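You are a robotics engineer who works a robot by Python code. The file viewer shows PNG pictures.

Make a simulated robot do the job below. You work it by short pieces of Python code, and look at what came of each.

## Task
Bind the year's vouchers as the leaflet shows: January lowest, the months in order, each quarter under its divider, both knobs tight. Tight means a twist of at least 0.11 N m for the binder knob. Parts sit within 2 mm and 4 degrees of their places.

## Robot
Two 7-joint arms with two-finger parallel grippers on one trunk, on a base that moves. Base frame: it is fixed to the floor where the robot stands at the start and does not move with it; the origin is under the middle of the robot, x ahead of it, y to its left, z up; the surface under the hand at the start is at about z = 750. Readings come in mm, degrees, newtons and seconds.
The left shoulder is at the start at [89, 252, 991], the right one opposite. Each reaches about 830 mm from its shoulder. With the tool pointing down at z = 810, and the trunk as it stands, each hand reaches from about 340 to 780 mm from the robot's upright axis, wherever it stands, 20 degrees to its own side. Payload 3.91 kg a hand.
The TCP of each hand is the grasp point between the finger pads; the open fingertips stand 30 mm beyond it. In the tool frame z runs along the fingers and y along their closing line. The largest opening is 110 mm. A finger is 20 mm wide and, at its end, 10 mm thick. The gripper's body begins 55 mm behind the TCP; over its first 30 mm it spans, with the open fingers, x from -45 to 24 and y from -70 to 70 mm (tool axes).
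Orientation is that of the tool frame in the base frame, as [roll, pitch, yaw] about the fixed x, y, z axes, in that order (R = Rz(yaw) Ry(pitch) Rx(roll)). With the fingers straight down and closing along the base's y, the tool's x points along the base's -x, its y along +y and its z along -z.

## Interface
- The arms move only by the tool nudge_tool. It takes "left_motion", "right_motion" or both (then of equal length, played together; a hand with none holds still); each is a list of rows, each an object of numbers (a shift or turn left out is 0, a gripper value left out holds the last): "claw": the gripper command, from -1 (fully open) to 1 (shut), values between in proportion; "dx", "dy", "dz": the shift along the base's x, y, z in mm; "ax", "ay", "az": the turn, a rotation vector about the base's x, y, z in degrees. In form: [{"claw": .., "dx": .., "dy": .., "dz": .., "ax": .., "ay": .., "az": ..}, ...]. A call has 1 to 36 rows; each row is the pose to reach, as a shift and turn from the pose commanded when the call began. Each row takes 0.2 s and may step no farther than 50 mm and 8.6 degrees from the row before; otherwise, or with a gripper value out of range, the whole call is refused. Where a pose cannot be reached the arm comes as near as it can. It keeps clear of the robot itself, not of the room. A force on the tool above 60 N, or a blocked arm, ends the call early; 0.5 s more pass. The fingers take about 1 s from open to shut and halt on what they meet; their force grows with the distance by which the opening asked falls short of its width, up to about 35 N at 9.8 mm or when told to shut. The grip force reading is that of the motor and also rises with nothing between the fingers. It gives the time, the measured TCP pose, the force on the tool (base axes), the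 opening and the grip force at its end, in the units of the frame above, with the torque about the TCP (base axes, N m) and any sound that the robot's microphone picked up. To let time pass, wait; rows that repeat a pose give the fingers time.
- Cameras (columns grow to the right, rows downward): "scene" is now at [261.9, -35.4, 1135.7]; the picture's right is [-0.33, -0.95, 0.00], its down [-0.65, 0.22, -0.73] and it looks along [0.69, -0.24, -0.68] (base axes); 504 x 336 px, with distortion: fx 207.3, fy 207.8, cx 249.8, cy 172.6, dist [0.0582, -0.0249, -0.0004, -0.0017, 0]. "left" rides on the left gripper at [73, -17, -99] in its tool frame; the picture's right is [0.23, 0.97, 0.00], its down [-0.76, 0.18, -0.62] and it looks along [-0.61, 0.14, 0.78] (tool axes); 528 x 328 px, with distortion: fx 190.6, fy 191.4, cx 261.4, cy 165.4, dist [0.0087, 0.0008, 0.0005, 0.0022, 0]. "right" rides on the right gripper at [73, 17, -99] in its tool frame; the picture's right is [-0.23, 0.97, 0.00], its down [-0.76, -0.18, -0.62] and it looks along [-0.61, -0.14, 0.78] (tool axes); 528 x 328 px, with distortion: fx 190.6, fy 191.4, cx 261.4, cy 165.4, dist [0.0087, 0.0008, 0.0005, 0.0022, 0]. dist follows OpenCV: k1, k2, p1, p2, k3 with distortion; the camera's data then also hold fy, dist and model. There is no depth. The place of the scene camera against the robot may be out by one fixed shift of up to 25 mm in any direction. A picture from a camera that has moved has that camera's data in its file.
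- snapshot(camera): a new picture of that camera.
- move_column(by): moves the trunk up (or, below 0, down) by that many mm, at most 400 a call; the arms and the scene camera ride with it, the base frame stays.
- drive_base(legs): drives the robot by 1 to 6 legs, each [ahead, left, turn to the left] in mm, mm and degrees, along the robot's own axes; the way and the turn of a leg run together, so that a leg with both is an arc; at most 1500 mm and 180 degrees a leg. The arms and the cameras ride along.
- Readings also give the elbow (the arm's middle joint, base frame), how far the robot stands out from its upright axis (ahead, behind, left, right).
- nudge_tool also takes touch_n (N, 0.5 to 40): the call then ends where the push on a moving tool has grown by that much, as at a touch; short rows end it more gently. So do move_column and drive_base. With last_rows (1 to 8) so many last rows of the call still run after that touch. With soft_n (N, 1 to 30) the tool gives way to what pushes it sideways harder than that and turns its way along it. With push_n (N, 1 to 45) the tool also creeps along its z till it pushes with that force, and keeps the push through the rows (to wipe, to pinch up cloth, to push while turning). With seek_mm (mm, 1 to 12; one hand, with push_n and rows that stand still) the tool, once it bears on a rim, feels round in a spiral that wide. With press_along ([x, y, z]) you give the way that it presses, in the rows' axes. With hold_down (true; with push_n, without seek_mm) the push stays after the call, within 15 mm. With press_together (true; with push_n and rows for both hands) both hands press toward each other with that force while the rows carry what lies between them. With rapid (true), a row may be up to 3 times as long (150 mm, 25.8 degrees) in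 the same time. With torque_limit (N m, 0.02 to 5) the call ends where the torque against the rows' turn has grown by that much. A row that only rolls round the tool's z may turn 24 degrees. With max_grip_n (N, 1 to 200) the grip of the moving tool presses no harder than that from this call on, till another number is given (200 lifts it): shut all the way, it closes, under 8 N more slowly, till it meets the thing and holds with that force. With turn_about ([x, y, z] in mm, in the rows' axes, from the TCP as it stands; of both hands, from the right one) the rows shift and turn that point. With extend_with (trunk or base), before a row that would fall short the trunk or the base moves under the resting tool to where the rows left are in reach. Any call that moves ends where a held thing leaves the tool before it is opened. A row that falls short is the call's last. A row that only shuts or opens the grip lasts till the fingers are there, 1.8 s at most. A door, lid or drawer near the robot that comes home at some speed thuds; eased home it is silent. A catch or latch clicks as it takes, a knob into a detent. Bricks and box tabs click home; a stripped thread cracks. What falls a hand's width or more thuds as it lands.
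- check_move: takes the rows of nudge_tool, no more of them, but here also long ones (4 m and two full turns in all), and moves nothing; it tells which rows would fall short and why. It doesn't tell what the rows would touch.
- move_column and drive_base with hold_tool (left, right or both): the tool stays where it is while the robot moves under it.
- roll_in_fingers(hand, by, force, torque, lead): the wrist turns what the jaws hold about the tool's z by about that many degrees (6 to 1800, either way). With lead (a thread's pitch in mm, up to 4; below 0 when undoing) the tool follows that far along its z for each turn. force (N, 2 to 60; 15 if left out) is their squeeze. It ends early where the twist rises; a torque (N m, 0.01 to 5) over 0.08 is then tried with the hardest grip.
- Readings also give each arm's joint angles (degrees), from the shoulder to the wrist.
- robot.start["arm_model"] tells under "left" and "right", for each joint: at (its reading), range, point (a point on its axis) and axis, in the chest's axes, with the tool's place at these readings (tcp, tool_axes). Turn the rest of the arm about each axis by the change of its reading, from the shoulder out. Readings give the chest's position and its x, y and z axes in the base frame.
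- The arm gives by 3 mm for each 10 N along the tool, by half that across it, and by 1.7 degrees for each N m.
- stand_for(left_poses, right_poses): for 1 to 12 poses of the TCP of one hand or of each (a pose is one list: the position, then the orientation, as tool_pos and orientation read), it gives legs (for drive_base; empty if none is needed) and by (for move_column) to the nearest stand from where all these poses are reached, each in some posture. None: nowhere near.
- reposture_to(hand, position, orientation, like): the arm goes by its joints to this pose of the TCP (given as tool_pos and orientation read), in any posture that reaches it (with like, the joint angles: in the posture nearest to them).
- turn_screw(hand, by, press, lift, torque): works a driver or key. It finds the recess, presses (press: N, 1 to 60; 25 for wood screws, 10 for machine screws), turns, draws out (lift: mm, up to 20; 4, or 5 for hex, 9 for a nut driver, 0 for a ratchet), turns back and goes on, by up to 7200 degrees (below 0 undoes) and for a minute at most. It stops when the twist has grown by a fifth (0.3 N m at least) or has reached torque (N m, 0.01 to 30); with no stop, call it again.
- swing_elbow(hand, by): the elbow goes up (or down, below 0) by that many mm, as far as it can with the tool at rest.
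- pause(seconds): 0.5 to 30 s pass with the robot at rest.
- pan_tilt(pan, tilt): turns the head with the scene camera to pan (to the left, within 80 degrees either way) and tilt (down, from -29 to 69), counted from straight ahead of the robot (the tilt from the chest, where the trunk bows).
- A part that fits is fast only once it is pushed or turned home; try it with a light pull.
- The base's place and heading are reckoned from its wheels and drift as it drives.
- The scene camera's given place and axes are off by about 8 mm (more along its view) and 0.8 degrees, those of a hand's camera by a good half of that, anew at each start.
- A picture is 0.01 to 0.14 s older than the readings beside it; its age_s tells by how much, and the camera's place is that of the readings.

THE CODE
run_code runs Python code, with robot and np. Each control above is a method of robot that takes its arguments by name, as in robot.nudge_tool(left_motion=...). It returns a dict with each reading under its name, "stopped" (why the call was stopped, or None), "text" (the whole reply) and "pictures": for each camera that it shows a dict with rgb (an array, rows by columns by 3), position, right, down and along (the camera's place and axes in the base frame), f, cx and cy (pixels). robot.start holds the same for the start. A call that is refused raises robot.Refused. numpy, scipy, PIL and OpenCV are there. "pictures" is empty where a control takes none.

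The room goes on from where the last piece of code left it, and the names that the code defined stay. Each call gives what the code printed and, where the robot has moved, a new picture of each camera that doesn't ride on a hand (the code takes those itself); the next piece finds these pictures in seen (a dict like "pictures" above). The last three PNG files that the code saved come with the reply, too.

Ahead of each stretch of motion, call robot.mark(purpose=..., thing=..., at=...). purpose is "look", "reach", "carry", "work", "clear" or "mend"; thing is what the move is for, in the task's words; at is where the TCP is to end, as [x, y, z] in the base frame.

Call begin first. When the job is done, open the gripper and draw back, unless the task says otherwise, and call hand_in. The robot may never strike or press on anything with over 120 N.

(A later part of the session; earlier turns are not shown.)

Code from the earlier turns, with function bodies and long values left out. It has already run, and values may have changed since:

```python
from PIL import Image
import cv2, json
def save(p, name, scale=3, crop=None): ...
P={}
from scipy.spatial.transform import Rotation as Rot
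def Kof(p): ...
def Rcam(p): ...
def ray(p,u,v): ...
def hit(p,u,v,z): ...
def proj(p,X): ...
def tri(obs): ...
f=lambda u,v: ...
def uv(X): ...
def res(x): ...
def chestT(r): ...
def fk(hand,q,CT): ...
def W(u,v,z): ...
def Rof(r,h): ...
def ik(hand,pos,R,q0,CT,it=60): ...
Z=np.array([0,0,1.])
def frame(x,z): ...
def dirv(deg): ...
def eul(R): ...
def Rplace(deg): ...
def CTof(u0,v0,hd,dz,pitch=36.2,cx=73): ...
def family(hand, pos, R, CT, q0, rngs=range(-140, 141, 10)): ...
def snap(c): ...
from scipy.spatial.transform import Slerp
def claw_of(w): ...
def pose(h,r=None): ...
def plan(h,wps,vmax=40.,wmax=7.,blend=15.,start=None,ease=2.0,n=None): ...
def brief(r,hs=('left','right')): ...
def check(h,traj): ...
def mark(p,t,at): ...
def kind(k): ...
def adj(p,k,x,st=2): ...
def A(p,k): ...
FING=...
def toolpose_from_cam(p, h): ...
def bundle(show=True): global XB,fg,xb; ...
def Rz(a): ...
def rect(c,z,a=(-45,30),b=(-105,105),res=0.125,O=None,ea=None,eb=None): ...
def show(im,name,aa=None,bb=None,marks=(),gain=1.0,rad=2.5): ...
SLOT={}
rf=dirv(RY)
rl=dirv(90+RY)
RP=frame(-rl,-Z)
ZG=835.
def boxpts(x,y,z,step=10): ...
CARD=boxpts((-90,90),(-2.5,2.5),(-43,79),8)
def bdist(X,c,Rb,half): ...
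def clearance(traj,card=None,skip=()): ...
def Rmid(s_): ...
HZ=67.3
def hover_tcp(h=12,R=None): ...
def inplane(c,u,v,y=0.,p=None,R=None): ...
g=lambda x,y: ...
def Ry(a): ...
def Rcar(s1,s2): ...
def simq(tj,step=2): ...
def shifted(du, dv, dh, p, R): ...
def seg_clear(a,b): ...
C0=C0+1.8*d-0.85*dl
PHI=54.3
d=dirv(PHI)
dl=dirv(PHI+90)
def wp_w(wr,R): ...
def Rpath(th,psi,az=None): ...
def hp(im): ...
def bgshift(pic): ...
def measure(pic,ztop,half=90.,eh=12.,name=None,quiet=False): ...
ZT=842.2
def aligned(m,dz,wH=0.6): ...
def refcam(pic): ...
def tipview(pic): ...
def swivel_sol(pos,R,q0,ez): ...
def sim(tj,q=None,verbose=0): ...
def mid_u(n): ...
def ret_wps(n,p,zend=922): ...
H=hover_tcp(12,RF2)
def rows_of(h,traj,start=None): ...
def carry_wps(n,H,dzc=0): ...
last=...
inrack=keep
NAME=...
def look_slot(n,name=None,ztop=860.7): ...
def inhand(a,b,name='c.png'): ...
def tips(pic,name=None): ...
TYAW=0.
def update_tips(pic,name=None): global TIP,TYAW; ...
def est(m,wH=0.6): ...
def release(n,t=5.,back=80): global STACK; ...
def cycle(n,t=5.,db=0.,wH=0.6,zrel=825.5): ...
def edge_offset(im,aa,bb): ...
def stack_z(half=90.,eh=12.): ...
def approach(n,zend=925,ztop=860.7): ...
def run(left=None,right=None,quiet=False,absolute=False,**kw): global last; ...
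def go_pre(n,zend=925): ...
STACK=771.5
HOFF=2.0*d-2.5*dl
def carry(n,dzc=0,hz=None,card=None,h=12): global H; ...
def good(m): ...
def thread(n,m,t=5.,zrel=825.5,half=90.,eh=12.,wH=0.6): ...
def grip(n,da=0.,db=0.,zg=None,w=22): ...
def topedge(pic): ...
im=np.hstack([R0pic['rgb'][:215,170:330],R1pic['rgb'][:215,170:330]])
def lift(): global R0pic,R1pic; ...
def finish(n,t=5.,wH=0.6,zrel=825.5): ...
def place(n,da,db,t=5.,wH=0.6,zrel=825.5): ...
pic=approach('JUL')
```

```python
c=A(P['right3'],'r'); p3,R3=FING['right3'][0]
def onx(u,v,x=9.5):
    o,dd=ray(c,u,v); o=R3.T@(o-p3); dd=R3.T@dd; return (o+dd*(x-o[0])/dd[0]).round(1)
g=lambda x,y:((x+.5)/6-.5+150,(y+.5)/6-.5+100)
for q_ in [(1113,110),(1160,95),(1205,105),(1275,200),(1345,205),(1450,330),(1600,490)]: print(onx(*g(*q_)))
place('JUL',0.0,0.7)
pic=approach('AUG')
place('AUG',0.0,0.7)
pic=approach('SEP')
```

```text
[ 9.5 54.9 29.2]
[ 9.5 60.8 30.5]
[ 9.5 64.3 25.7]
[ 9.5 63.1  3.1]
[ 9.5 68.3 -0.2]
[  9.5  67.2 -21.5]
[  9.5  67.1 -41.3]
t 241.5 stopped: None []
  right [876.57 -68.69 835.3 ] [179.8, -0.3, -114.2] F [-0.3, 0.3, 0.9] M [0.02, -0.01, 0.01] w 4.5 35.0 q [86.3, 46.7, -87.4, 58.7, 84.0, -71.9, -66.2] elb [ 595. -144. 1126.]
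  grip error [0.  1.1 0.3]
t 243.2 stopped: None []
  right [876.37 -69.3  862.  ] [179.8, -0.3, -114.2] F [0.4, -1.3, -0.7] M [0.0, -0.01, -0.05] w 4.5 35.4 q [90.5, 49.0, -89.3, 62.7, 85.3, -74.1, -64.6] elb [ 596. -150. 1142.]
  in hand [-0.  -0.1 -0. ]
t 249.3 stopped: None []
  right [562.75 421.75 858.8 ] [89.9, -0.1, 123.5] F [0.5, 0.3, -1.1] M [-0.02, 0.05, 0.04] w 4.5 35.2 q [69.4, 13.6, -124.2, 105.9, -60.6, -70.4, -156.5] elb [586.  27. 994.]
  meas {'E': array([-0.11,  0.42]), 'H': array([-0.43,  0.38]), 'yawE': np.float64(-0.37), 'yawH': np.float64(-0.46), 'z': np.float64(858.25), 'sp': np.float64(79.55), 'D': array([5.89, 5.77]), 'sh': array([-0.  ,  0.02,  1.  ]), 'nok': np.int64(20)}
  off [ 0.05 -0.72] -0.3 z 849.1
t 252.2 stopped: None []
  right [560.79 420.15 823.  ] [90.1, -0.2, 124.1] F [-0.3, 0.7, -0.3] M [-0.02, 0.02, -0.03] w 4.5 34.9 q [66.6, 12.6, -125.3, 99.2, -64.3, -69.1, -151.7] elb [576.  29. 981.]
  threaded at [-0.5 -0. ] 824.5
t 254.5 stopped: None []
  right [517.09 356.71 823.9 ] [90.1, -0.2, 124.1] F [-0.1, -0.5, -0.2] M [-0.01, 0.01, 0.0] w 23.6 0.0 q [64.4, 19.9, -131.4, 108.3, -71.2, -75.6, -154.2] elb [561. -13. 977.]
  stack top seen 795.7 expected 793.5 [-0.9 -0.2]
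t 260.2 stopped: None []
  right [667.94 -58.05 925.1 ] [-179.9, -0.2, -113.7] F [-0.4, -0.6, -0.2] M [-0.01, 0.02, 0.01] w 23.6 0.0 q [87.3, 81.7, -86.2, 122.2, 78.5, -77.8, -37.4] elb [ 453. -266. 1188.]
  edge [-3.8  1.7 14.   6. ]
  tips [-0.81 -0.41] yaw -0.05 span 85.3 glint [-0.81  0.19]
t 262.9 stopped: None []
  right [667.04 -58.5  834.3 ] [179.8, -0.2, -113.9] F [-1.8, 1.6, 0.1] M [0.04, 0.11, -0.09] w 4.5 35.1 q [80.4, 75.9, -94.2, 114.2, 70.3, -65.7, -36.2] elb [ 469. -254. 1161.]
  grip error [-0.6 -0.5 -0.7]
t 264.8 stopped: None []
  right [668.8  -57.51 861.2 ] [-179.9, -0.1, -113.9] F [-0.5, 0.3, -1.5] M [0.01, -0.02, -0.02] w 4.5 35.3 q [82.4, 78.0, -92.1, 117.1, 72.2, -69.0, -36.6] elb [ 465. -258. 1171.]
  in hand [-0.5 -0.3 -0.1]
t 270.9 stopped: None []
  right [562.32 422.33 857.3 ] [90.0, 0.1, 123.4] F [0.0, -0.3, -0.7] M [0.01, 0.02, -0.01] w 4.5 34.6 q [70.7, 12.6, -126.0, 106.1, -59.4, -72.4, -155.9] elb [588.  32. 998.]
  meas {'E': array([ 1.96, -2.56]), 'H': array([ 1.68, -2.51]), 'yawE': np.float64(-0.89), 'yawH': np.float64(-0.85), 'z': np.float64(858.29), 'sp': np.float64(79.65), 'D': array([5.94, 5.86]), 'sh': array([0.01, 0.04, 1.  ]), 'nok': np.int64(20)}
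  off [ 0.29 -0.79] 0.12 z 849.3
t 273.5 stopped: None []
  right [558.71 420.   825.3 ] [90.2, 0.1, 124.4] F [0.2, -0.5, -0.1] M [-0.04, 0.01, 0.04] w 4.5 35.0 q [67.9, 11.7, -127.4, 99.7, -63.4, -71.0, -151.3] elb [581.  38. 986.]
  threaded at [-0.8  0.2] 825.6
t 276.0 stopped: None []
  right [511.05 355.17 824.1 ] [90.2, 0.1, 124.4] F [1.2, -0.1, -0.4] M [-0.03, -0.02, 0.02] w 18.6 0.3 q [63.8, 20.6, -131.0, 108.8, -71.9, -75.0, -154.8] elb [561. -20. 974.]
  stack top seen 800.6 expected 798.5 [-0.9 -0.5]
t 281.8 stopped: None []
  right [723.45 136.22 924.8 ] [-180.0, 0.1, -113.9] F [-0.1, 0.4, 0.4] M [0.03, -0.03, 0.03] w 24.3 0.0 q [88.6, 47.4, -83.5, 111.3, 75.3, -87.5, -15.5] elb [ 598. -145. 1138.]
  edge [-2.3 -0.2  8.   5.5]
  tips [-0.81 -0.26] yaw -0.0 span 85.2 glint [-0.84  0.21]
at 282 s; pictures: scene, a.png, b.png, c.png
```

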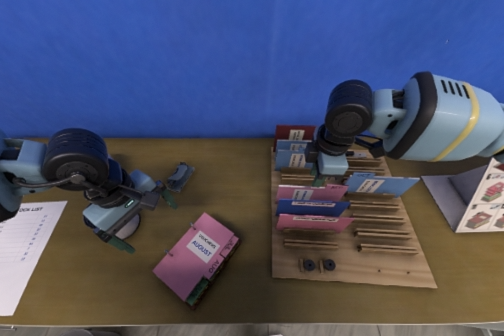

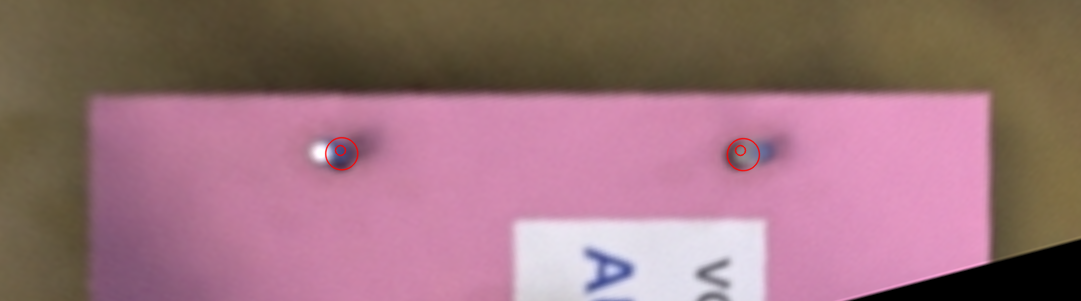

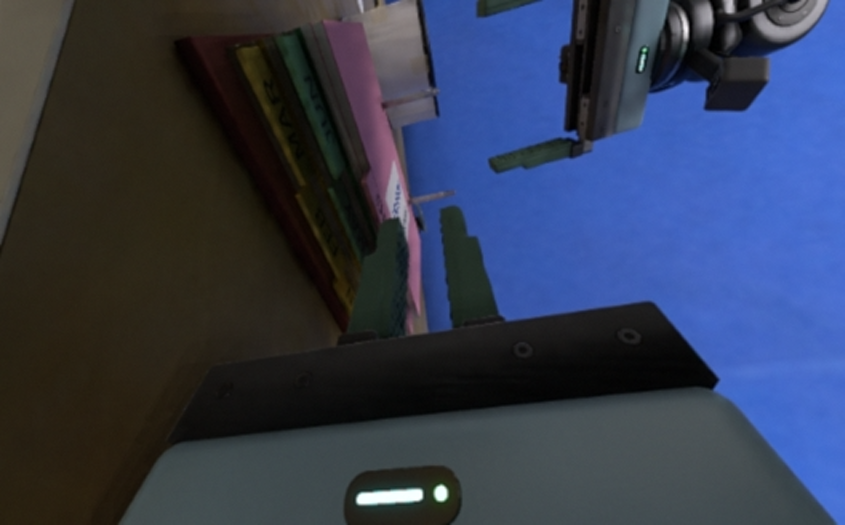

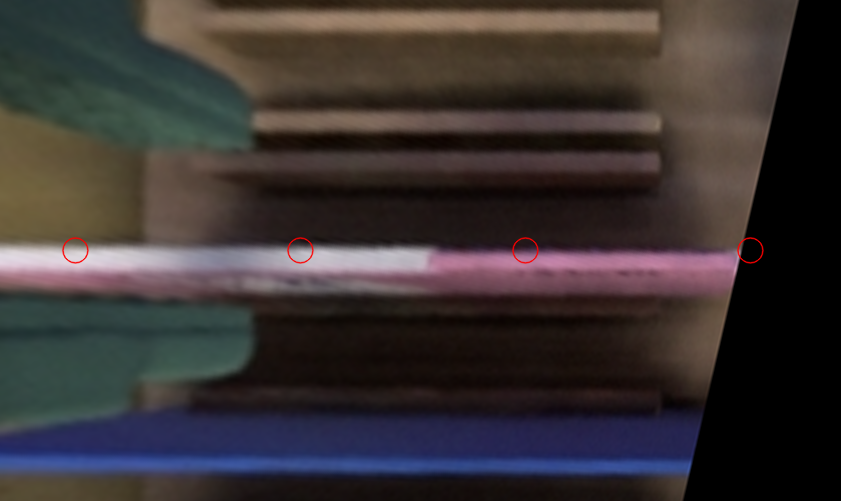

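```python
def zrel_of(t): return max(825.5,STACK+24+t/2)
def release(n,t=5.,back=80):
    global STACK
    p,R=pose('right'); w=t+7.; up=max(0.,(STACK+5+14+3+w/2)-p[2]); up=min(up,4.)
    mark('clear',NAME[n],p-back*d)
    q=p+up*Z; tj=[(q,R,claw_of(w))]*2+plan('right',[(q-back*d,R,claw_of(w))],vmax=22,start=(q,R,claw_of(w)))
    run(right=tj); assert last['stopped'] is None; STACK+=t
place('SEP',-1.3,1.0,zrel=zrel_of(5))
pic=approach('Q3')
place('Q3',-1.0,1.3,t=2.,wH=0.4,zrel=zrel_of(2))
pic=approach('OCT')
place('OCT',-0.3,0.7,zrel=zrel_of(5))
```

```text
t 284.4 stopped: None []
  right [720.49 137.55 835.2 ] [179.9, 0.1, -113.9] F [-1.6, 0.9, 0.2] M [0.05, 0.09, -0.06] w 4.4 35.2 q [80.0, 44.6, -87.0, 104.4, 66.8, -79.1, -17.5] elb [ 590. -131. 1095.]
  grip error [-0.8 -0.4  0.2]
t 286.0 stopped: None []
  right [721.39 138.   863.1 ] [179.7, 0.1, -114.0] F [-2.0, 1.6, -1.6] M [0.05, 0.16, -0.11] w 4.3 34.7 q [83.1, 45.6, -86.8, 106.8, 69.7, -81.3, -16.7] elb [ 594. -139. 1109.]
  in hand [ 4.1  3.4 -3.5]
Traceback (most recent call last):
  File "code69", line 9, in <module>
    place('SEP',-1.3,1.0,zrel=zrel_of(5))
    ~~~~~^^^^^^^^^^^^^^^^^^^^^^^^^^^^^^^^
  File "code67", line 13, in place
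    mark('carry',NAME[n],H); lift(); finish(n,t,wH,zrel)
                             ~~~~^^
  File "code67", line 6, in lift
    assert last['stopped'] is None,'caught in slot'; assert last['right_grasp_force']>30,'grip slack'; assert (e1-e0).max()<3,'slipped'
                                                                                                              ^^^^^^^^^^^^^^^
AssertionError: slipped
at 286 s; pictures: scene
```

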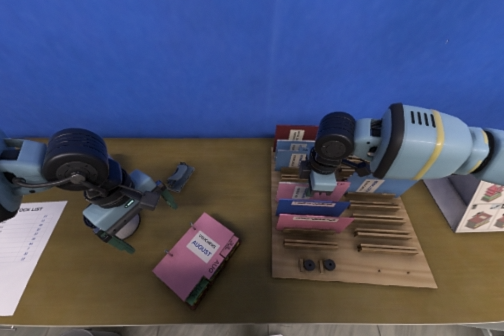

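```python
def cmp_lift():
    im=np.hstack([R0pic['rgb'][:215,170:330],R1pic['rgb'][:215,170:330]]); Image.fromarray(cv2.resize(np.clip(im*1.5,0,255).astype(np.uint8),None,fx=4.5,fy=4.5,interpolation=cv2.INTER_CUBIC)).save('a.png')
cmp_lift(); print(last['text'][:1200])
```

```text
time: 286.0
left_tool_pos: [756.3, 274.8, 916.2]
left_orientation: [180.0, -10.3, -145.6]
left_contact_force: [0.6, -0.9, 0.0]
left_moment: [0.01, 0.04, -0.01]
left_grip_width: 108.6
left_grasp_force: 0.1
left_joint angles: [106.1, 47.7, -108.7, 118.2, -90.9, 68.3, -63.6]
left_elbow: [731.9, 583.1, 1194.3]
right_tool_pos: [723.6, -125.9, 863.1]
right_orientation: [179.7, 0.1, -114.0]
right_contact_force: [-2.0, 1.6, -1.6]
right_moment: [0.05, 0.16, -0.11]
right_grip_width: 4.3
right_grasp_force: 34.7
right_joint angles: [83.1, 45.6, -86.8, 106.8, 69.7, -81.3, -16.7]
right_elbow: [506.8, -339.6, 1109.0]
right joints allow a turn about the tool's z of: [210.0, -160.0]
trunk travel left (down, up): [-467.0, 47.0]
robot x, y, heading: [347.0, 184.1, -12.9]
stands out: [495.0, 280.0, 551.0, 536.0]
chest position: [366.7, 176.4, 1219.1]
chest axes: [[0.9289, -0.2133, -0.3026], [0.2238, 0.9746, 0.0], [0.295, -0.0677, 0.9531]]
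head pan, tilt: [-7.9, 56.0]
at 286 s; pictures: a.png
```

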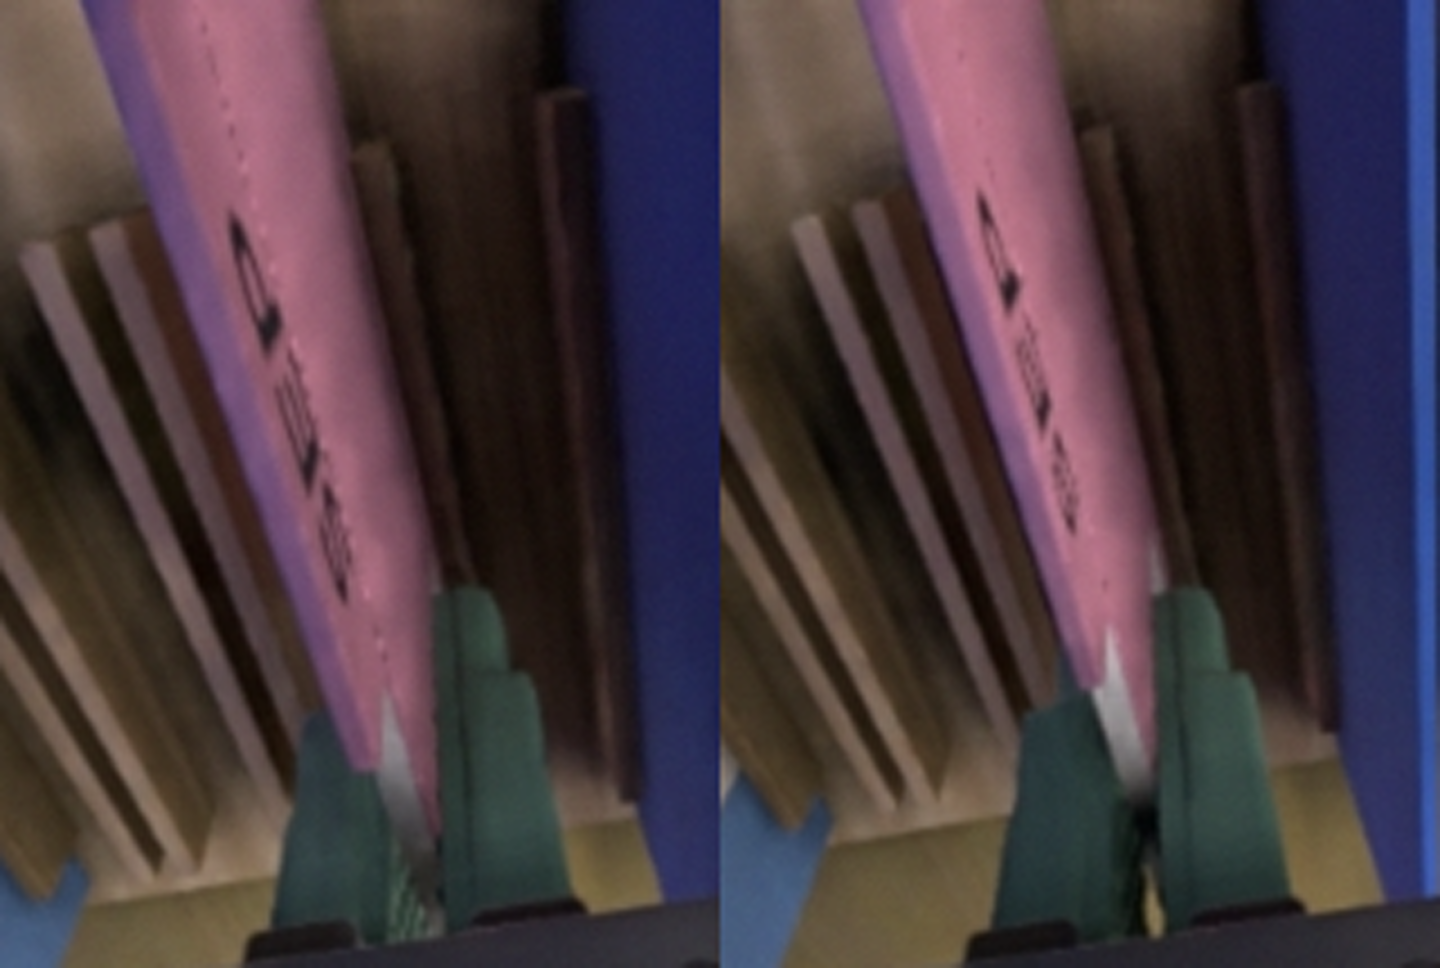

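```python
def inhand_pt(pic,u,v,y=2.3):
    c=A(pic,'r'); p_,R_=toolpose_from_cam(pic,'right'); o,dd=ray(c,u,v); o=R_.T@(o-p_); dd=R_.T@dd; return o+dd*(y-o[1])/dd[1]
def onplane_x(pic,u,v,x):
    c=A(pic,'r'); p_,R_=toolpose_from_cam(pic,'right'); o,dd=ray(c,u,v); o=R_.T@(o-p_); dd=R_.T@dd; return o+dd*(x-o[0])/dd[0]
g=lambda x,y:((x+.5)/4.5-.5+170,(y+.5)/4.5-.5)
print(onplane_x(R0pic,*g(370,770),32),onplane_x(R1pic,*g(1095-720,688),32),onplane_x(R0pic,*g(387,695),32),onplane_x(R1pic,*g(390,630),32))
```

```text
[ 32.    -0.12 -42.57] [ 32.    -0.09 -29.58] [ 32.     1.2  -31.26] [ 32.     1.26 -18.58]
at 286 s; pictures: none, as the robot has not moved
```

```python
def finish(n,t=5.,wH=0.6,zrel=825.5,slip=0.):
    carry(n,dzc=slip*0.7,hz=HZ+slip,card=CARD+[0,0,slip]); p,R=pose('right'); m=measure(snap('left'),p[2]+0.5+(t-5)/2,name='a.png')
    ok=thread(n,m,t,zrel,wH=wH); assert ok,'not threaded'
    release(n,t,80-slip); save(snap('right'),'b.png',1.6); assert abs(stack_z()-STACK-1.5)<3,'not lying flat?'
def grip_lift(n,da=0.,db=0.,zg=None,w=22):
    global R0pic,R1pic
    G=SLOT[n]+da*rf+db*rl+(zg or ZG)*Z
    mark('reach',NAME[n],G)
    tj=plan('right',[(G+50*Z,RP,claw_of(w)),(G,RP,claw_of(w))],vmax=30,blend=8); run(right=tj,quiet=True,absolute=True); assert last['stopped'] is None,last['stopped']
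    R0pic=snap('right'); p,R=pose('right'); print('  grip error',uv(p-G).round(1)); mark('carry',NAME[n],H)
    run(right=[(p,R,1.0)]*4+[(p+k*Z,R,1.0) for k in (2,7,12,17,22,27)],touch_n=12); R1pic=snap('right'); cmp_lift()
    assert last['stopped'] is None,'caught in slot'; assert last['right_grasp_force']>30,'grip slack'
p,R=pose('right'); run(right=[(p+k*Z,R,1.0) for k in (3,8,13)],touch_n=10); R2=snap('right'); print(topedge(R2)-topedge(R1pic))
assert np.abs(topedge(R2)-topedge(R1pic)).max()<3
finish('SEP',zrel=zrel_of(5),slip=13.)
pic=approach('Q3')
grip_lift('Q3',-1.3,1.3)
```

```text
t 287.1 stopped: None []
  right [721.67 137.25 874.2 ] [-179.9, 0.0, -113.9] F [0.2, 0.9, -0.9] M [-0.01, 0.0, 0.02] w 4.3 35.2 q [84.1, 46.1, -86.0, 108.2, 70.3, -82.6, -16.2] elb [ 593. -140. 1116.]
[-0.99 -0.13 -2.31]
t 293.1 stopped: None []
  right [555.59 412.41 857.1 ] [89.9, 0.0, 123.5] F [0.3, 0.0, -0.1] M [0.0, 0.02, -0.01] w 4.3 35.2 q [68.4, 15.2, -124.3, 107.7, -62.1, -70.9, -157.5] elb [583.  17. 991.]
  meas {'E': array([-0.36, -0.51]), 'H': array([-0.71, -0.59]), 'yawE': np.float64(-0.05), 'yawH': np.float64(-0.11), 'z': np.float64(857.94), 'sp': np.float64(79.64), 'D': array([5.97, 5.82]), 'sh': array([ 0.04, -0.04,  1.  ]), 'nok': np.int64(20)}
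  off [ 0.13 -0.59] -0.18 z 849.3
t 295.9 stopped: None []
  right [555.21 410.88 826.4 ] [90.0, -0.1, 123.5] F [-0.1, -0.4, -0.7] M [-0.03, 0.02, -0.01] w 4.3 34.7 q [65.5, 14.1, -125.1, 101.3, -65.4, -70.1, -153.2] elb [569.  19. 977.]
  threaded at [-1.1  0.1] 825.8
t 298.5 stopped: None []
  right [515.31 356.89 825.1 ] [90.1, 0.0, 123.7] F [-0.3, 0.3, -0.5] M [0.01, 0.04, -0.02] w 12.3 0.1 q [63.6, 20.3, -130.4, 108.6, -71.3, -75.2, -154.9] elb [563. -14. 975.]
  stack top seen 805.8 expected 803.5 [-0.7 -0.3]
t 304.3 stopped: None []
  right [639.68 141.23 924.8 ] [179.9, -0.1, -113.9] F [-0.5, -1.3, -0.5] M [0.03, 0.0, 0.02] w 24.1 0.0 q [84.3, 50.7, -82.9, 128.2, 71.7, -90.3, -2.5] elb [ 581. -161. 1123.]
  edge [-2.9 -0.2  8.   6.4]
  tips [-0.79 -0.29] yaw 0.01 span 85.2 glint [-0.78  0.21]
  grip error [0.3 0.6 0.2]
t 308.6 stopped: None []
  right [637.26 143.09 861.  ] [179.9, -0.1, -113.9] F [-0.8, 0.2, -0.4] M [-0.05, 0.0, 0.01] w 1.6 35.4 q [78.3, 49.3, -87.4, 123.4, 63.2, -84.3, -3.9] elb [ 571. -155. 1096.]
at 309 s; pictures: scene, b.png, c.png, a.png
```

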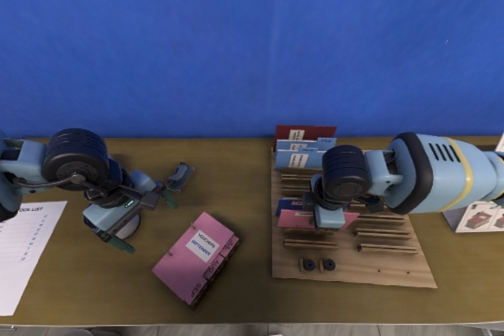

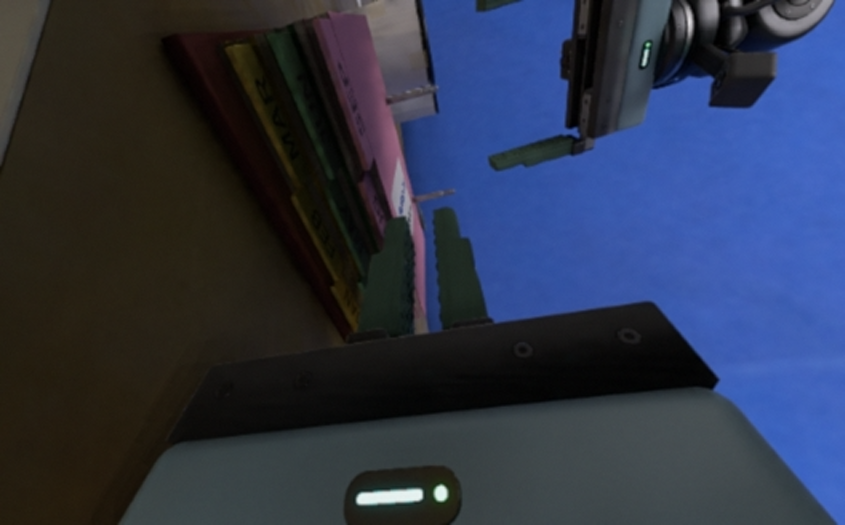

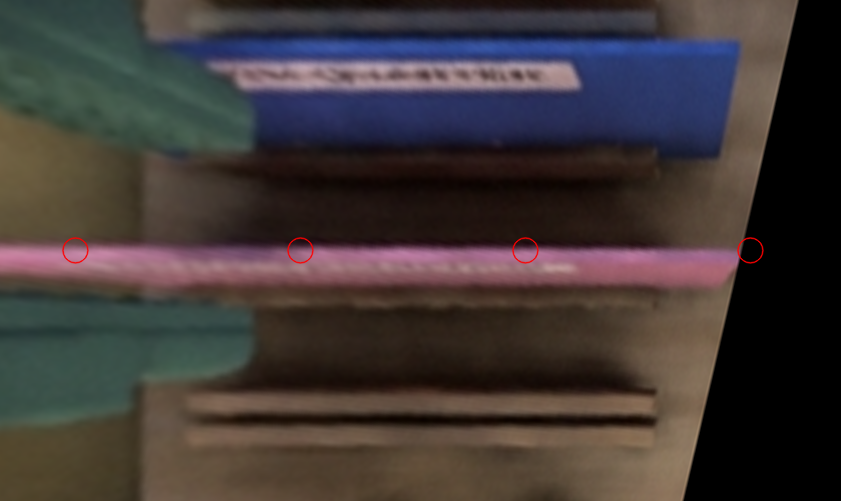

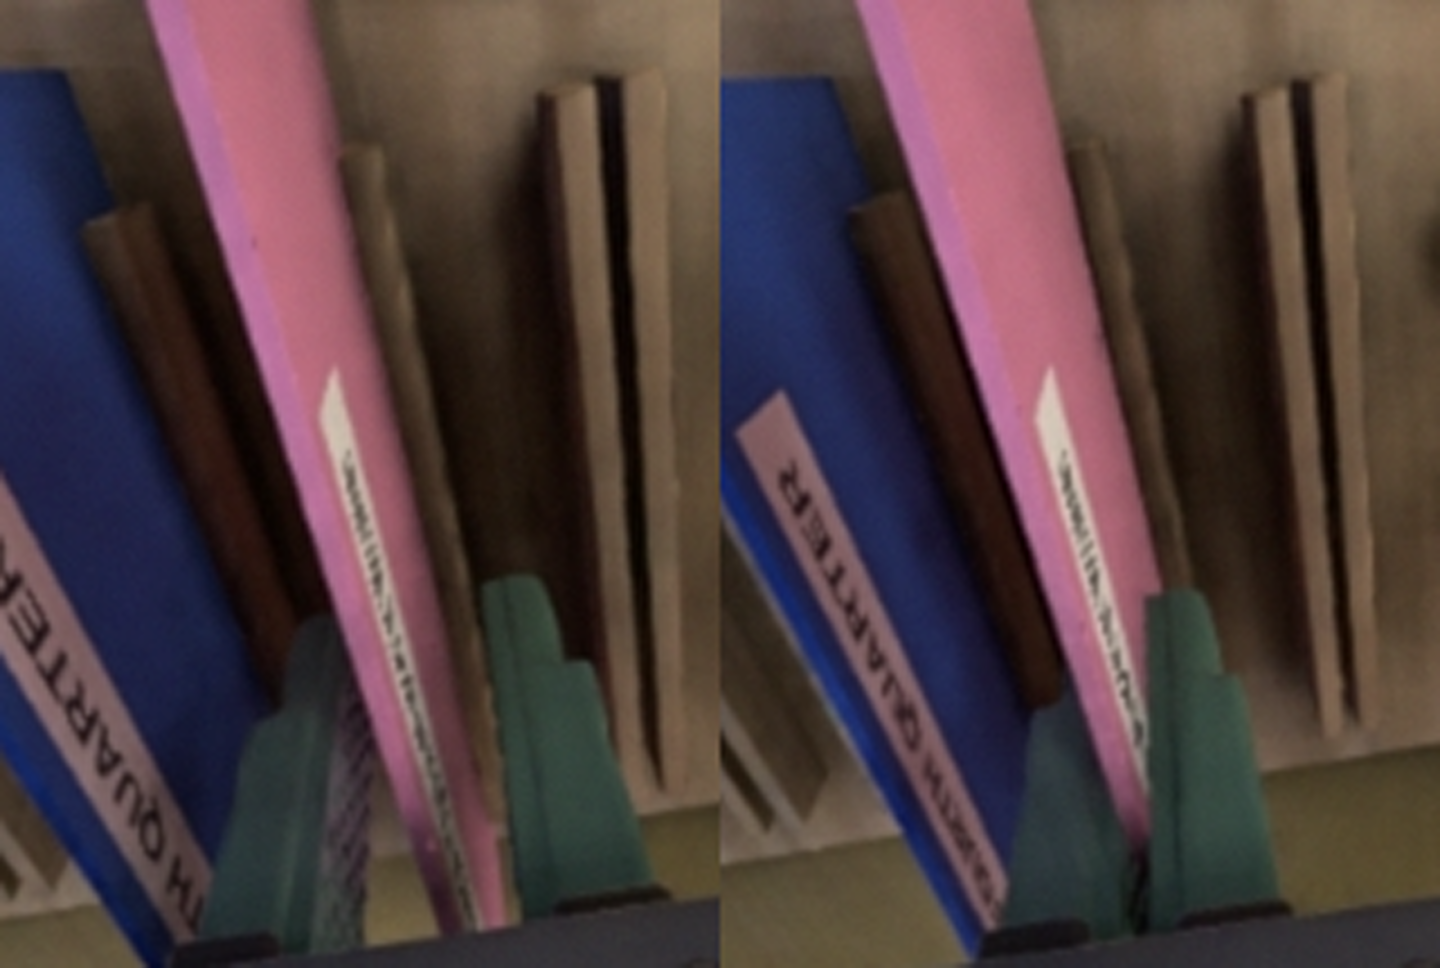

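```python
p,R=pose('right'); run(right=[(p+k*Z,R,1.0) for k in (1,4,12)]); R2=snap('right'); print(topedge(R2)-topedge(R1pic))
assert (topedge(R2)-topedge(R1pic)).max()<3 and last['right_grasp_force']>30
finish('Q3',2.,0.4,zrel_of(2))
def grip_lift(n,da=0.,db=0.,zg=None,w=22):
    global R0pic,R1pic
    G=SLOT[n]+da*rf+db*rl+(zg or ZG)*Z
    mark('reach',NAME[n],G)
    tj=plan('right',[(G+50*Z,RP,claw_of(w)),(G,RP,claw_of(w))],vmax=30,blend=8); run(right=tj,quiet=True,absolute=True); assert last['stopped'] is None,last['stopped']
    p,R=pose('right'); run(right=[(p,R,1.0)],quiet=True); R0pic=snap('right'); p,R=pose('right'); print('  grip error',uv(p-G).round(1),last['right_contact_force'])
    mark('carry',NAME[n],H)
    run(right=[(p,R,1.0)]*3+[(p+k*Z,R,1.0) for k in (2,7,12,17,22,27)],touch_n=12); R1pic=snap('right'); cmp_lift(); e=topedge(R1pic)-topedge(R0pic); print('  in hand',e.round(1))
    assert last['stopped'] is None,'caught in slot'; assert last['right_grasp_force']>30,'grip slack'; assert e.max()<3,'slipped?'
pic=approach('OCT')
grip_lift('OCT',-0.3,0.7)
finish('OCT',zrel=zrel_of(5))
pic=approach('NOV')
```

```text
t 309.7 stopped: None []
  right [638.5  143.77 876.4 ] [179.9, -0.1, -114.0] F [0.7, 0.5, -1.1] M [-0.02, 0.02, 0.0] w 1.6 35.3 q [79.3, 49.6, -86.5, 124.5, 64.7, -85.6, -3.6] elb [ 576. -157. 1098.]
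[ 0.07 -0.01  0.03]
t 315.6 stopped: None []
  right [561.88 422.91 857.  ] [90.2, -0.2, 123.7] F [0.4, 0.2, 0.2] M [-0.02, -0.01, 0.03] w 1.6 35.1 q [69.2, 13.7, -123.9, 106.0, -60.4, -69.9, -156.6] elb [583.  25. 996.]
  meas {'E': array([-0.25,  1.41]), 'H': array([-0.44,  1.2 ]), 'yawE': np.float64(0.02), 'yawH': np.float64(0.04), 'z': np.float64(855.48), 'sp': np.float64(79.78), 'D': array([5.93, 5.77]), 'sh': array([ 0.12, -0.07,  1.  ]), 'nok': np.int64(20)}
  off [-0.57 -0.5 ] -0.03 z 846.6
t 318.4 stopped: None []
  right [563.05 421.54 827.8 ] [90.0, 0.2, 123.8] F [0.6, -0.3, -0.5] M [-0.03, -0.02, -0.03] w 1.6 34.9 q [66.6, 12.8, -124.8, 99.8, -64.0, -69.2, -152.6] elb [579.  30. 981.]
  threaded at [-0.1 -0.7] 826.5
t 320.6 stopped: None []
  right [516.57 356.4  829.6 ] [90.1, 0.2, 123.8] F [0.9, -0.5, 0.1] M [0.0, -0.02, 0.01] w 9.5 0.1 q [64.5, 20.6, -130.7, 109.7, -70.9, -75.4, -155.6] elb [566. -20. 978.]
  stack top seen 807.7 expected 805.5 [-1.  -0.6]
t 326.3 stopped: None []
  right [751.88 -63.21 925.6 ] [180.0, 0.4, -113.8] F [0.3, 0.3, 0.4] M [-0.01, -0.03, 0.06] w 23.9 0.1 q [91.7, 71.3, -87.3, 103.8, 82.3, -79.0, -46.0] elb [ 505. -235. 1176.]
  edge [-0.3 -0.3 10.   5.6]
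  tips [-0.87 -0.23] yaw 0.04 span 85.0 glint [-0.84  0.19]
  grip error [ 0.4 -1.3 -0.1] [0.2, 0.1, -0.2]
t 330.8 stopped: None []
  right [750.93 -63.25 861.7 ] [180.0, -0.2, -113.8] F [-0.2, -0.2, -0.2] M [0.01, 0.02, 0.0] w 4.3 34.8 q [87.6, 68.5, -91.9, 99.8, 78.6, -71.1, -45.7] elb [ 514. -229. 1160.]
  in hand [-0.1 -0.2 -0.1]
t 337.1 stopped: None []
  right [562.14 421.94 859.  ] [90.1, -0.1, 123.3] F [0.2, 0.2, -0.9] M [-0.03, 0.0, -0.01] w 4.3 34.9 q [70.8, 12.5, -125.9, 106.1, -59.3, -72.4, -155.7] elb [ 591.   34. 1001.]
  meas {'E': array([-0.77, -0.95]), 'H': array([-1.13, -1.1 ]), 'yawE': np.float64(-0.51), 'yawH': np.float64(-0.53), 'z': np.float64(858.64), 'sp': np.float64(79.53), 'D': array([5.99, 5.84]), 'sh': array([ 0.1 , -0.01,  1.  ]), 'nok': np.int64(20)}
  off [ 0.25 -0.63] -0.08 z 848.9
t 339.5 stopped: None []
  right [562.31 422.65 832.7 ] [90.1, -0.1, 123.8] F [0.4, 0.2, -0.8] M [-0.02, 0.01, 0.0] w 4.3 35.0 q [68.8, 11.7, -126.8, 101.1, -62.0, -71.3, -152.3] elb [584.  39. 990.]
  threaded at [-0.3 -0.4] 834.0
t 342.1 stopped: None []
  right [515.17 357.26 833.8 ] [90.1, -0.1, 124.0] F [0.0, -0.1, 0.6] M [-0.01, 0.02, -0.02] w 11.5 0.1 q [64.3, 20.8, -130.3, 110.3, -70.9, -74.7, -155.8] elb [563. -22. 982.]
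  stack top seen 813.4 expected 810.5 [-1.2 -0.3]
t 347.8 stopped: None []
  right [848.85 128.87 926.3 ] [179.8, 0.0, -114.3] F [0.1, 1.1, -0.4] M [0.0, -0.01, -0.04] w 24.1 0.1 q [95.0, 36.6, -86.5, 79.6, 80.8, -84.4, -35.7] elb [ 635.  -87. 1149.]
  edge [-3.2  1.4 15.   5.1]
  tips [-0.81 -0.49] yaw 0.05 span 85.6 glint [-0.85  0.16]
at 348 s; pictures: scene, a.png, b.png, c.png
```

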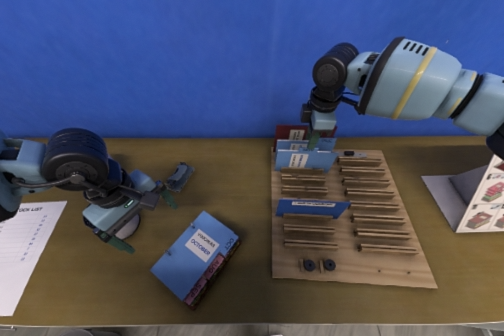

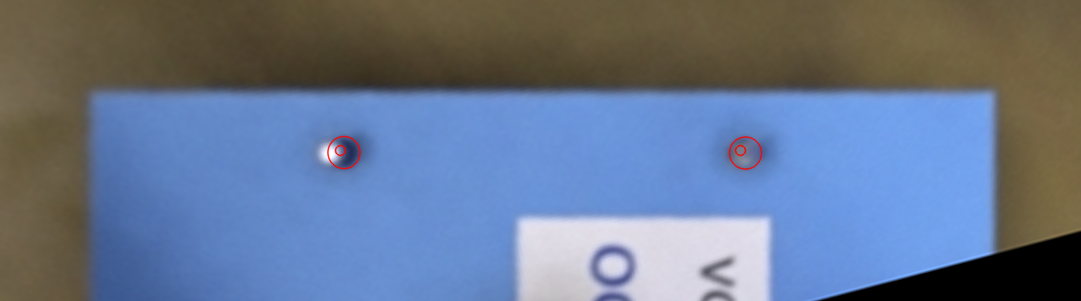

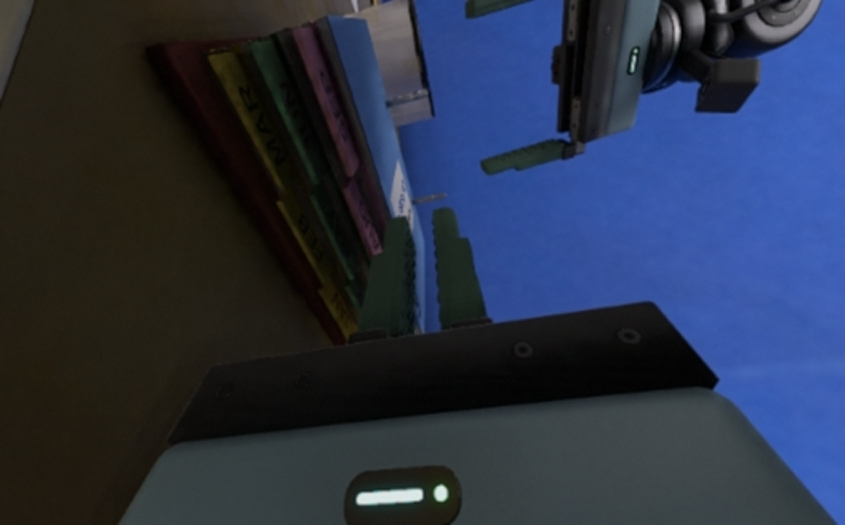

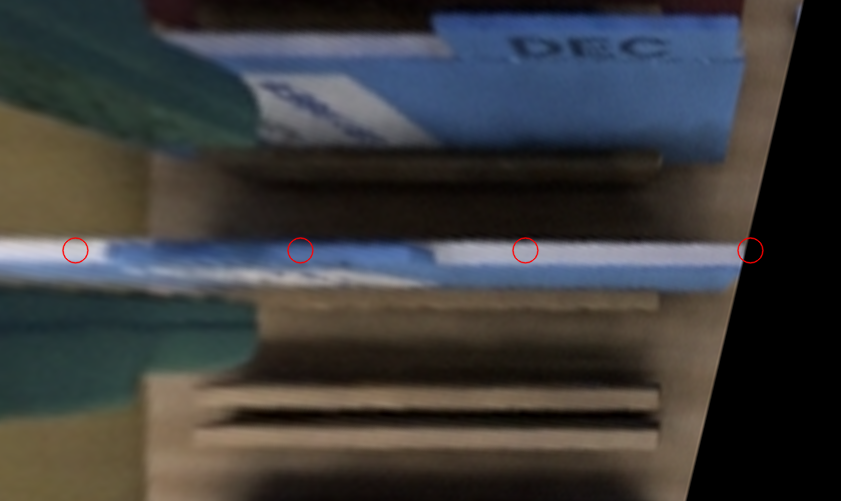

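```python
TIP=np.array([-0.83,-0.28])
def carry(n,dzc=0,hz=None,card=None,h=12,tilt=0.):
    global H
    Rf=Rpath(90-tilt,PHI+90); H=np.r_[C0[:2]+TIP[0]*d[:2]+TIP[1]*dl[:2],843+2.5+h]-(hz or HZ)*Rf[:,2]+HOFF
    inrack.discard(n); p,R=pose('right'); wps=carry_wps(n,H,dzc); wps[0]=(np.r_[p[:2],wps[0][0][2]],R,None)
    wps[-2]=(wps[-2][0],Rpath(88-tilt,PHI+87),None); wps[-1]=(H,Rf,None,0.5)
    tj=plan('right',wps,vmax=55,wmax=11.5,blend=22)
    ck=check('right',tj); cl_=clearance(tj,CARD if card is None else card)
    assert ck.startswith('every') and cl_[0][1][0]>7,(ck,cl_)
    run(right=tj,rapid=True,absolute=True); assert last['stopped'] is None
def ztop_now(t,hz):
    p,R=pose('right'); return p[2]+hz*R[2,2]+0.5+(t-5)/2
def thread(n,m,t=5.,zrel=825.5,half=90.,eh=12.,wH=0.6,hz=HZ):
    assert good(m),'holes unclear'
    p,R=pose('right'); dz=ZT+2+t-(0.5*m['z']+0.5*(ztop_now(t,hz)-0.3)); pn,Rn=aligned(m,dz,wH); assert np.linalg.norm((pn-p)[:2])<12 and -20<dz<0
    mark('carry',NAME[n],np.r_[pn[:2],zrel]); pn=pn+0.4*dl
    run(right=[(p+(pn-p)*[0.8,0.8,0.4],Rn,1.0),(p+(pn-p)*[1,1,0.85],Rn,1.0),(pn,Rn,1.0)],quiet=True)
    for k in range(3):
        p,R=pose('right'); m=measure(snap('left'),ztop_now(t,hz),half,eh,name='a.png',quiet=True); assert good(m),m
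        ab,yw=est(m,wH); err=np.linalg.norm(ab-TIP)+abs(np.radians(yw))*40; print('  off',(ab-TIP).round(2),round(yw,2),'z',round(m['z'],1))
        pn,Rn=aligned(m,0,wH)
        if err<1.0 or k==2: break
        run(right=[(pn,Rn,1.0)],quiet=True)
    assert err<1.2
    D=p[2]-zrel; ks=[k for k in (1.2,3,5.5,8.5,12.5,17.5) if k<D-1]+[D]; z0=m['z']; p0=p
    Rn=Slerp([0,1],Rot.from_matrix([R,Rn]))(0.6).as_matrix(); pn=p+(pn-p)*0.8
    run(right=[(pn-k*Z,Rn,1.0) for k in ks],touch_n=5)
    p,R=pose('right'); pic=snap('left'); m=measure(pic,ztop_now(t,hz),half,eh,name='a.png',quiet=True); print('  threaded at',m['E'].round(1),round(m['z'],1),'sank',round(z0-m['z'],1),'of',round(p0[2]-p[2],1))
    return last['stopped'] is None and abs((z0-m['z'])-(p0[2]-p[2]))<2.2 and m['z']-t<ZT-4.5
def finish(n,t=5.,wH=0.6,zrel=825.5,slip=0.,tilt=0.):
    carry(n,dzc=slip*0.7,hz=HZ+slip,card=CARD+[0,0,slip],tilt=tilt); m=measure(snap('left'),ztop_now(t,HZ+slip),name='a.png')
    ok=thread(n,m,t,zrel,wH=wH,hz=HZ+slip); assert ok,'not threaded'
    release(n,t,80-slip); save(snap('right'),'b.png',1.6); assert abs(stack_z()-STACK-2)<3,'not lying flat?'
def update_tips(pic,name=None):
    global TIP,TYAW
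    tp=tips(pic); new=np.array([tp['a'].mean(),tp['gl'][1]-0.45]); yw=-np.degrees((tp['a'][0]-tp['a'][1])/80)
    print('  tips',new,'yaw',round(yw,2),'edges',tp['b'].round(1),'glint',tp['gl'])
    if name: Image.fromarray(cv2.resize(tp['im'],None,fx=2,fy=2)).save(name)
    assert np.abs(new-TIP).max()<2 and abs(new[0]-tp['gl'][0])<0.7 and abs(tp['b'].mean()-new[1])<0.9,'tips unclear'
    TIP=new; TYAW=yw
grip_lift('NOV',-0.9,0.7)
finish('NOV',zrel=zrel_of(5))
pic=approach('DEC')
```

```text
grip error [0.1 0.4 0.1] [-0.6, 0.7, -0.9]
t 352.3 stopped: None []
  right [847.45 129.73 862.6 ] [179.8, -0.1, -114.0] F [-0.4, -0.7, -0.6] M [-0.02, 0.0, 0.02] w 4.7 34.6 q [89.7, 34.4, -88.3, 75.2, 77.7, -78.2, -37.0] elb [ 631.  -79. 1122.]
  in hand [-0.1 -0.2  0. ]
t 358.4 stopped: None []
  right [562.14 422.8  858.3 ] [90.2, 0.0, 123.6] F [-0.7, -0.5, -0.3] M [0.0, -0.03, -0.01] w 4.7 34.4 q [69.6, 13.3, -124.5, 106.0, -60.1, -70.9, -156.7] elb [590.  28. 996.]
  meas {'E': array([-0.43,  1.11]), 'H': array([-0.79,  1.04]), 'yawE': np.float64(-0.39), 'yawH': np.float64(-0.44), 'z': np.float64(857.84), 'sp': np.float64(79.55), 'D': array([5.88, 5.86]), 'sh': array([-0.01, -0.05,  1.  ]), 'nok': np.int64(20)}
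  off [-0.13 -0.23] 0.16 z 849.0
t 360.6 stopped: None []
  right [563.61 421.75 837.9 ] [90.1, 0.1, 124.1] F [0.3, -1.0, -0.5] M [-0.02, 0.04, -0.02] w 4.7 34.9 q [68.1, 12.8, -125.3, 101.9, -62.5, -69.8, -153.6] elb [585.  31. 988.]
  threaded at [-0.7  0.6] 837.9 sank 11.2 of 10.5
t 363.1 stopped: None []
  right [515.38 356.16 839.1 ] [90.1, 0.0, 124.1] F [-0.3, 0.7, 0.8] M [-0.02, -0.01, -0.04] w 11.5 0.1 q [65.8, 20.4, -131.4, 111.5, -69.8, -76.1, -156.4] elb [568. -17. 982.]
  stack top seen 818.1 expected 815.5 [-1.  -0.1]
t 368.8 stopped: None []
  right [890.79 127.93 925.3 ] [180.0, 0.2, -113.8] F [0.5, -0.2, -0.5] M [-0.04, -0.01, 0.0] w 24.0 0.0 q [96.9, 31.0, -88.6, 65.9, 83.4, -82.4, -44.0] elb [ 646.  -58. 1159.]
  edge [-2.1 -0.4  3.   6.1]
  tips [-0.84 -0.28] yaw 0.09 edges [ 42.2 -43.7] glint [-0.84  0.17]
at 369 s; pictures: scene, a.png, b.png, c.png
```

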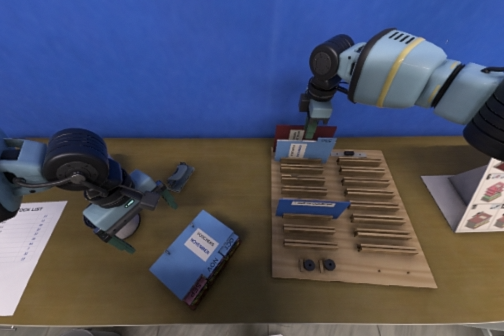

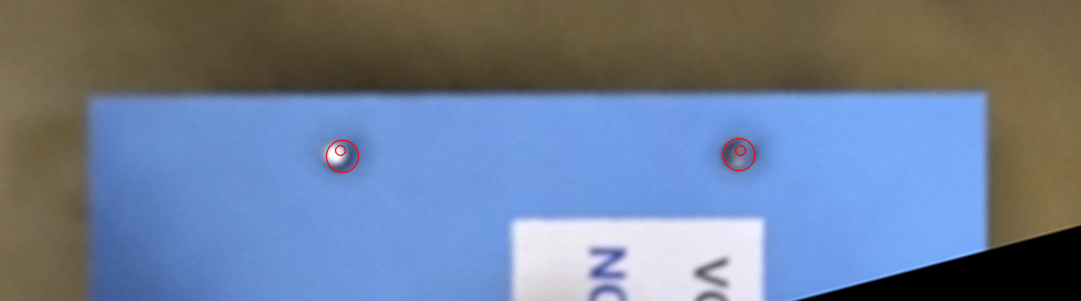

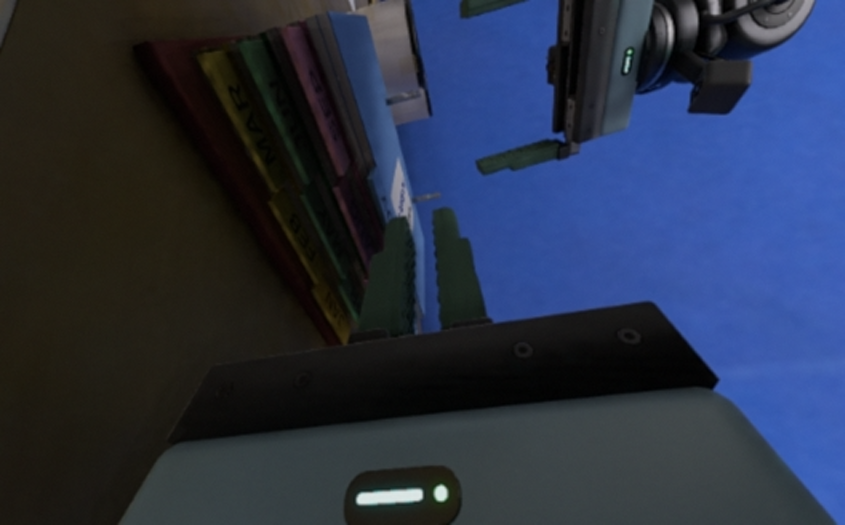

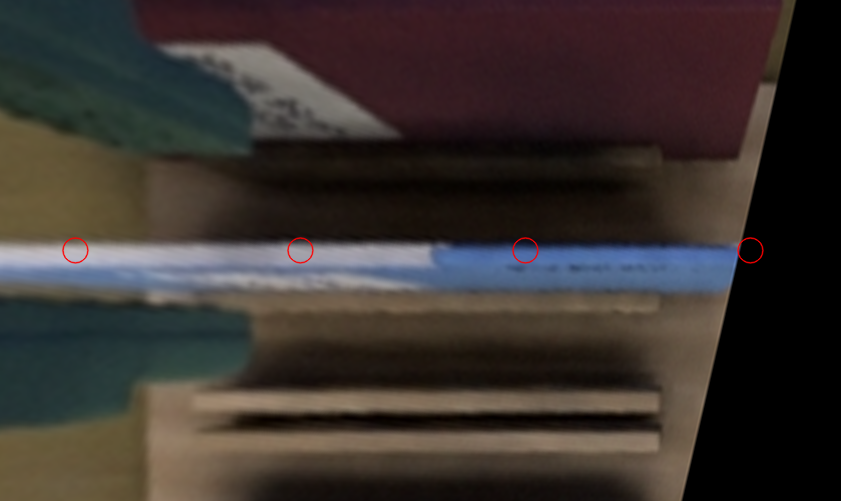

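```python
grip_lift('DEC',-1.0,0.5,zg=840)
finish('DEC',zrel=zrel_of(5),slip=5.,tilt=3.)
pic=approach('Q4')
```

```text
grip error [ 0.2 -0.3 -0.3] [-0.5, -0.6, 0.9]
t 373.0 stopped: None []
  right [888.27 127.51 865.6 ] [-179.9, 0.2, -113.8] F [-0.3, -0.6, -0.7] M [-0.01, 0.0, -0.01] w 4.7 34.7 q [92.4, 28.9, -90.4, 61.4, 81.9, -76.6, -45.6] elb [ 645.  -48. 1130.]
  in hand [-0.9 -0.7  0.3]
t 379.1 stopped: None []
  right [558.48 418.63 861.  ] [92.9, -0.2, 123.7] F [0.0, 0.0, -0.8] M [-0.02, 0.0, -0.01] w 4.7 34.9 q [72.4, 13.0, -126.4, 109.1, -55.4, -72.3, -157.8] elb [ 598.   30. 1007.]
  meas {'E': array([-0.64,  0.68]), 'H': array([-0.93,  0.44]), 'yawE': np.float64(-0.06), 'yawH': np.float64(-0.09), 'z': np.float64(857.99), 'sp': np.float64(79.54), 'D': array([5.85, 5.85]), 'sh': array([ 0.08, -0.07,  1.  ]), 'nok': np.int64(20)}
  off [ 0.14 -0.02] -0.16 z 849.1
t 381.2 stopped: None []
  right [561.45 418.69 841.6 ] [92.9, -0.1, 123.9] F [-0.4, -0.5, -0.2] M [0.0, 0.0, -0.03] w 4.7 34.8 q [70.9, 12.7, -127.2, 105.5, -57.6, -71.2, -155.2] elb [ 591.   30. 1003.]
  threaded at [-0.3 -0.4] 839.4 sank 9.7 of 11.0
t 383.5 stopped: None []
  right [516.49 356.9  845.1 ] [92.9, -0.1, 123.9] F [0.4, 0.6, -0.4] M [0.02, 0.01, -0.01] w 11.6 0.0 q [68.8, 19.4, -133.3, 114.7, -64.7, -77.6, -157.9] elb [578. -11. 993.]
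  stack top seen 823.0 expected 820.5 [-0.  -0.1]
t 389.2 stopped: None []
  right [681.38 138.92 926.6 ] [-179.8, -0.1, -113.9] F [-0.5, -0.5, 0.2] M [-0.02, 0.01, -0.02] w 23.8 0.1 q [89.9, 49.6, -87.2, 120.3, 74.5, -86.6, -8.1] elb [ 591. -156. 1143.]
  edge [-3.9 -1.6 16.   2.6]
  tips [-0.84 -0.29] yaw 0.06 edges [ 42.2 -44.1] glint [-0.86  0.16]
at 389 s; pictures: scene, a.png, b.png, c.png
```

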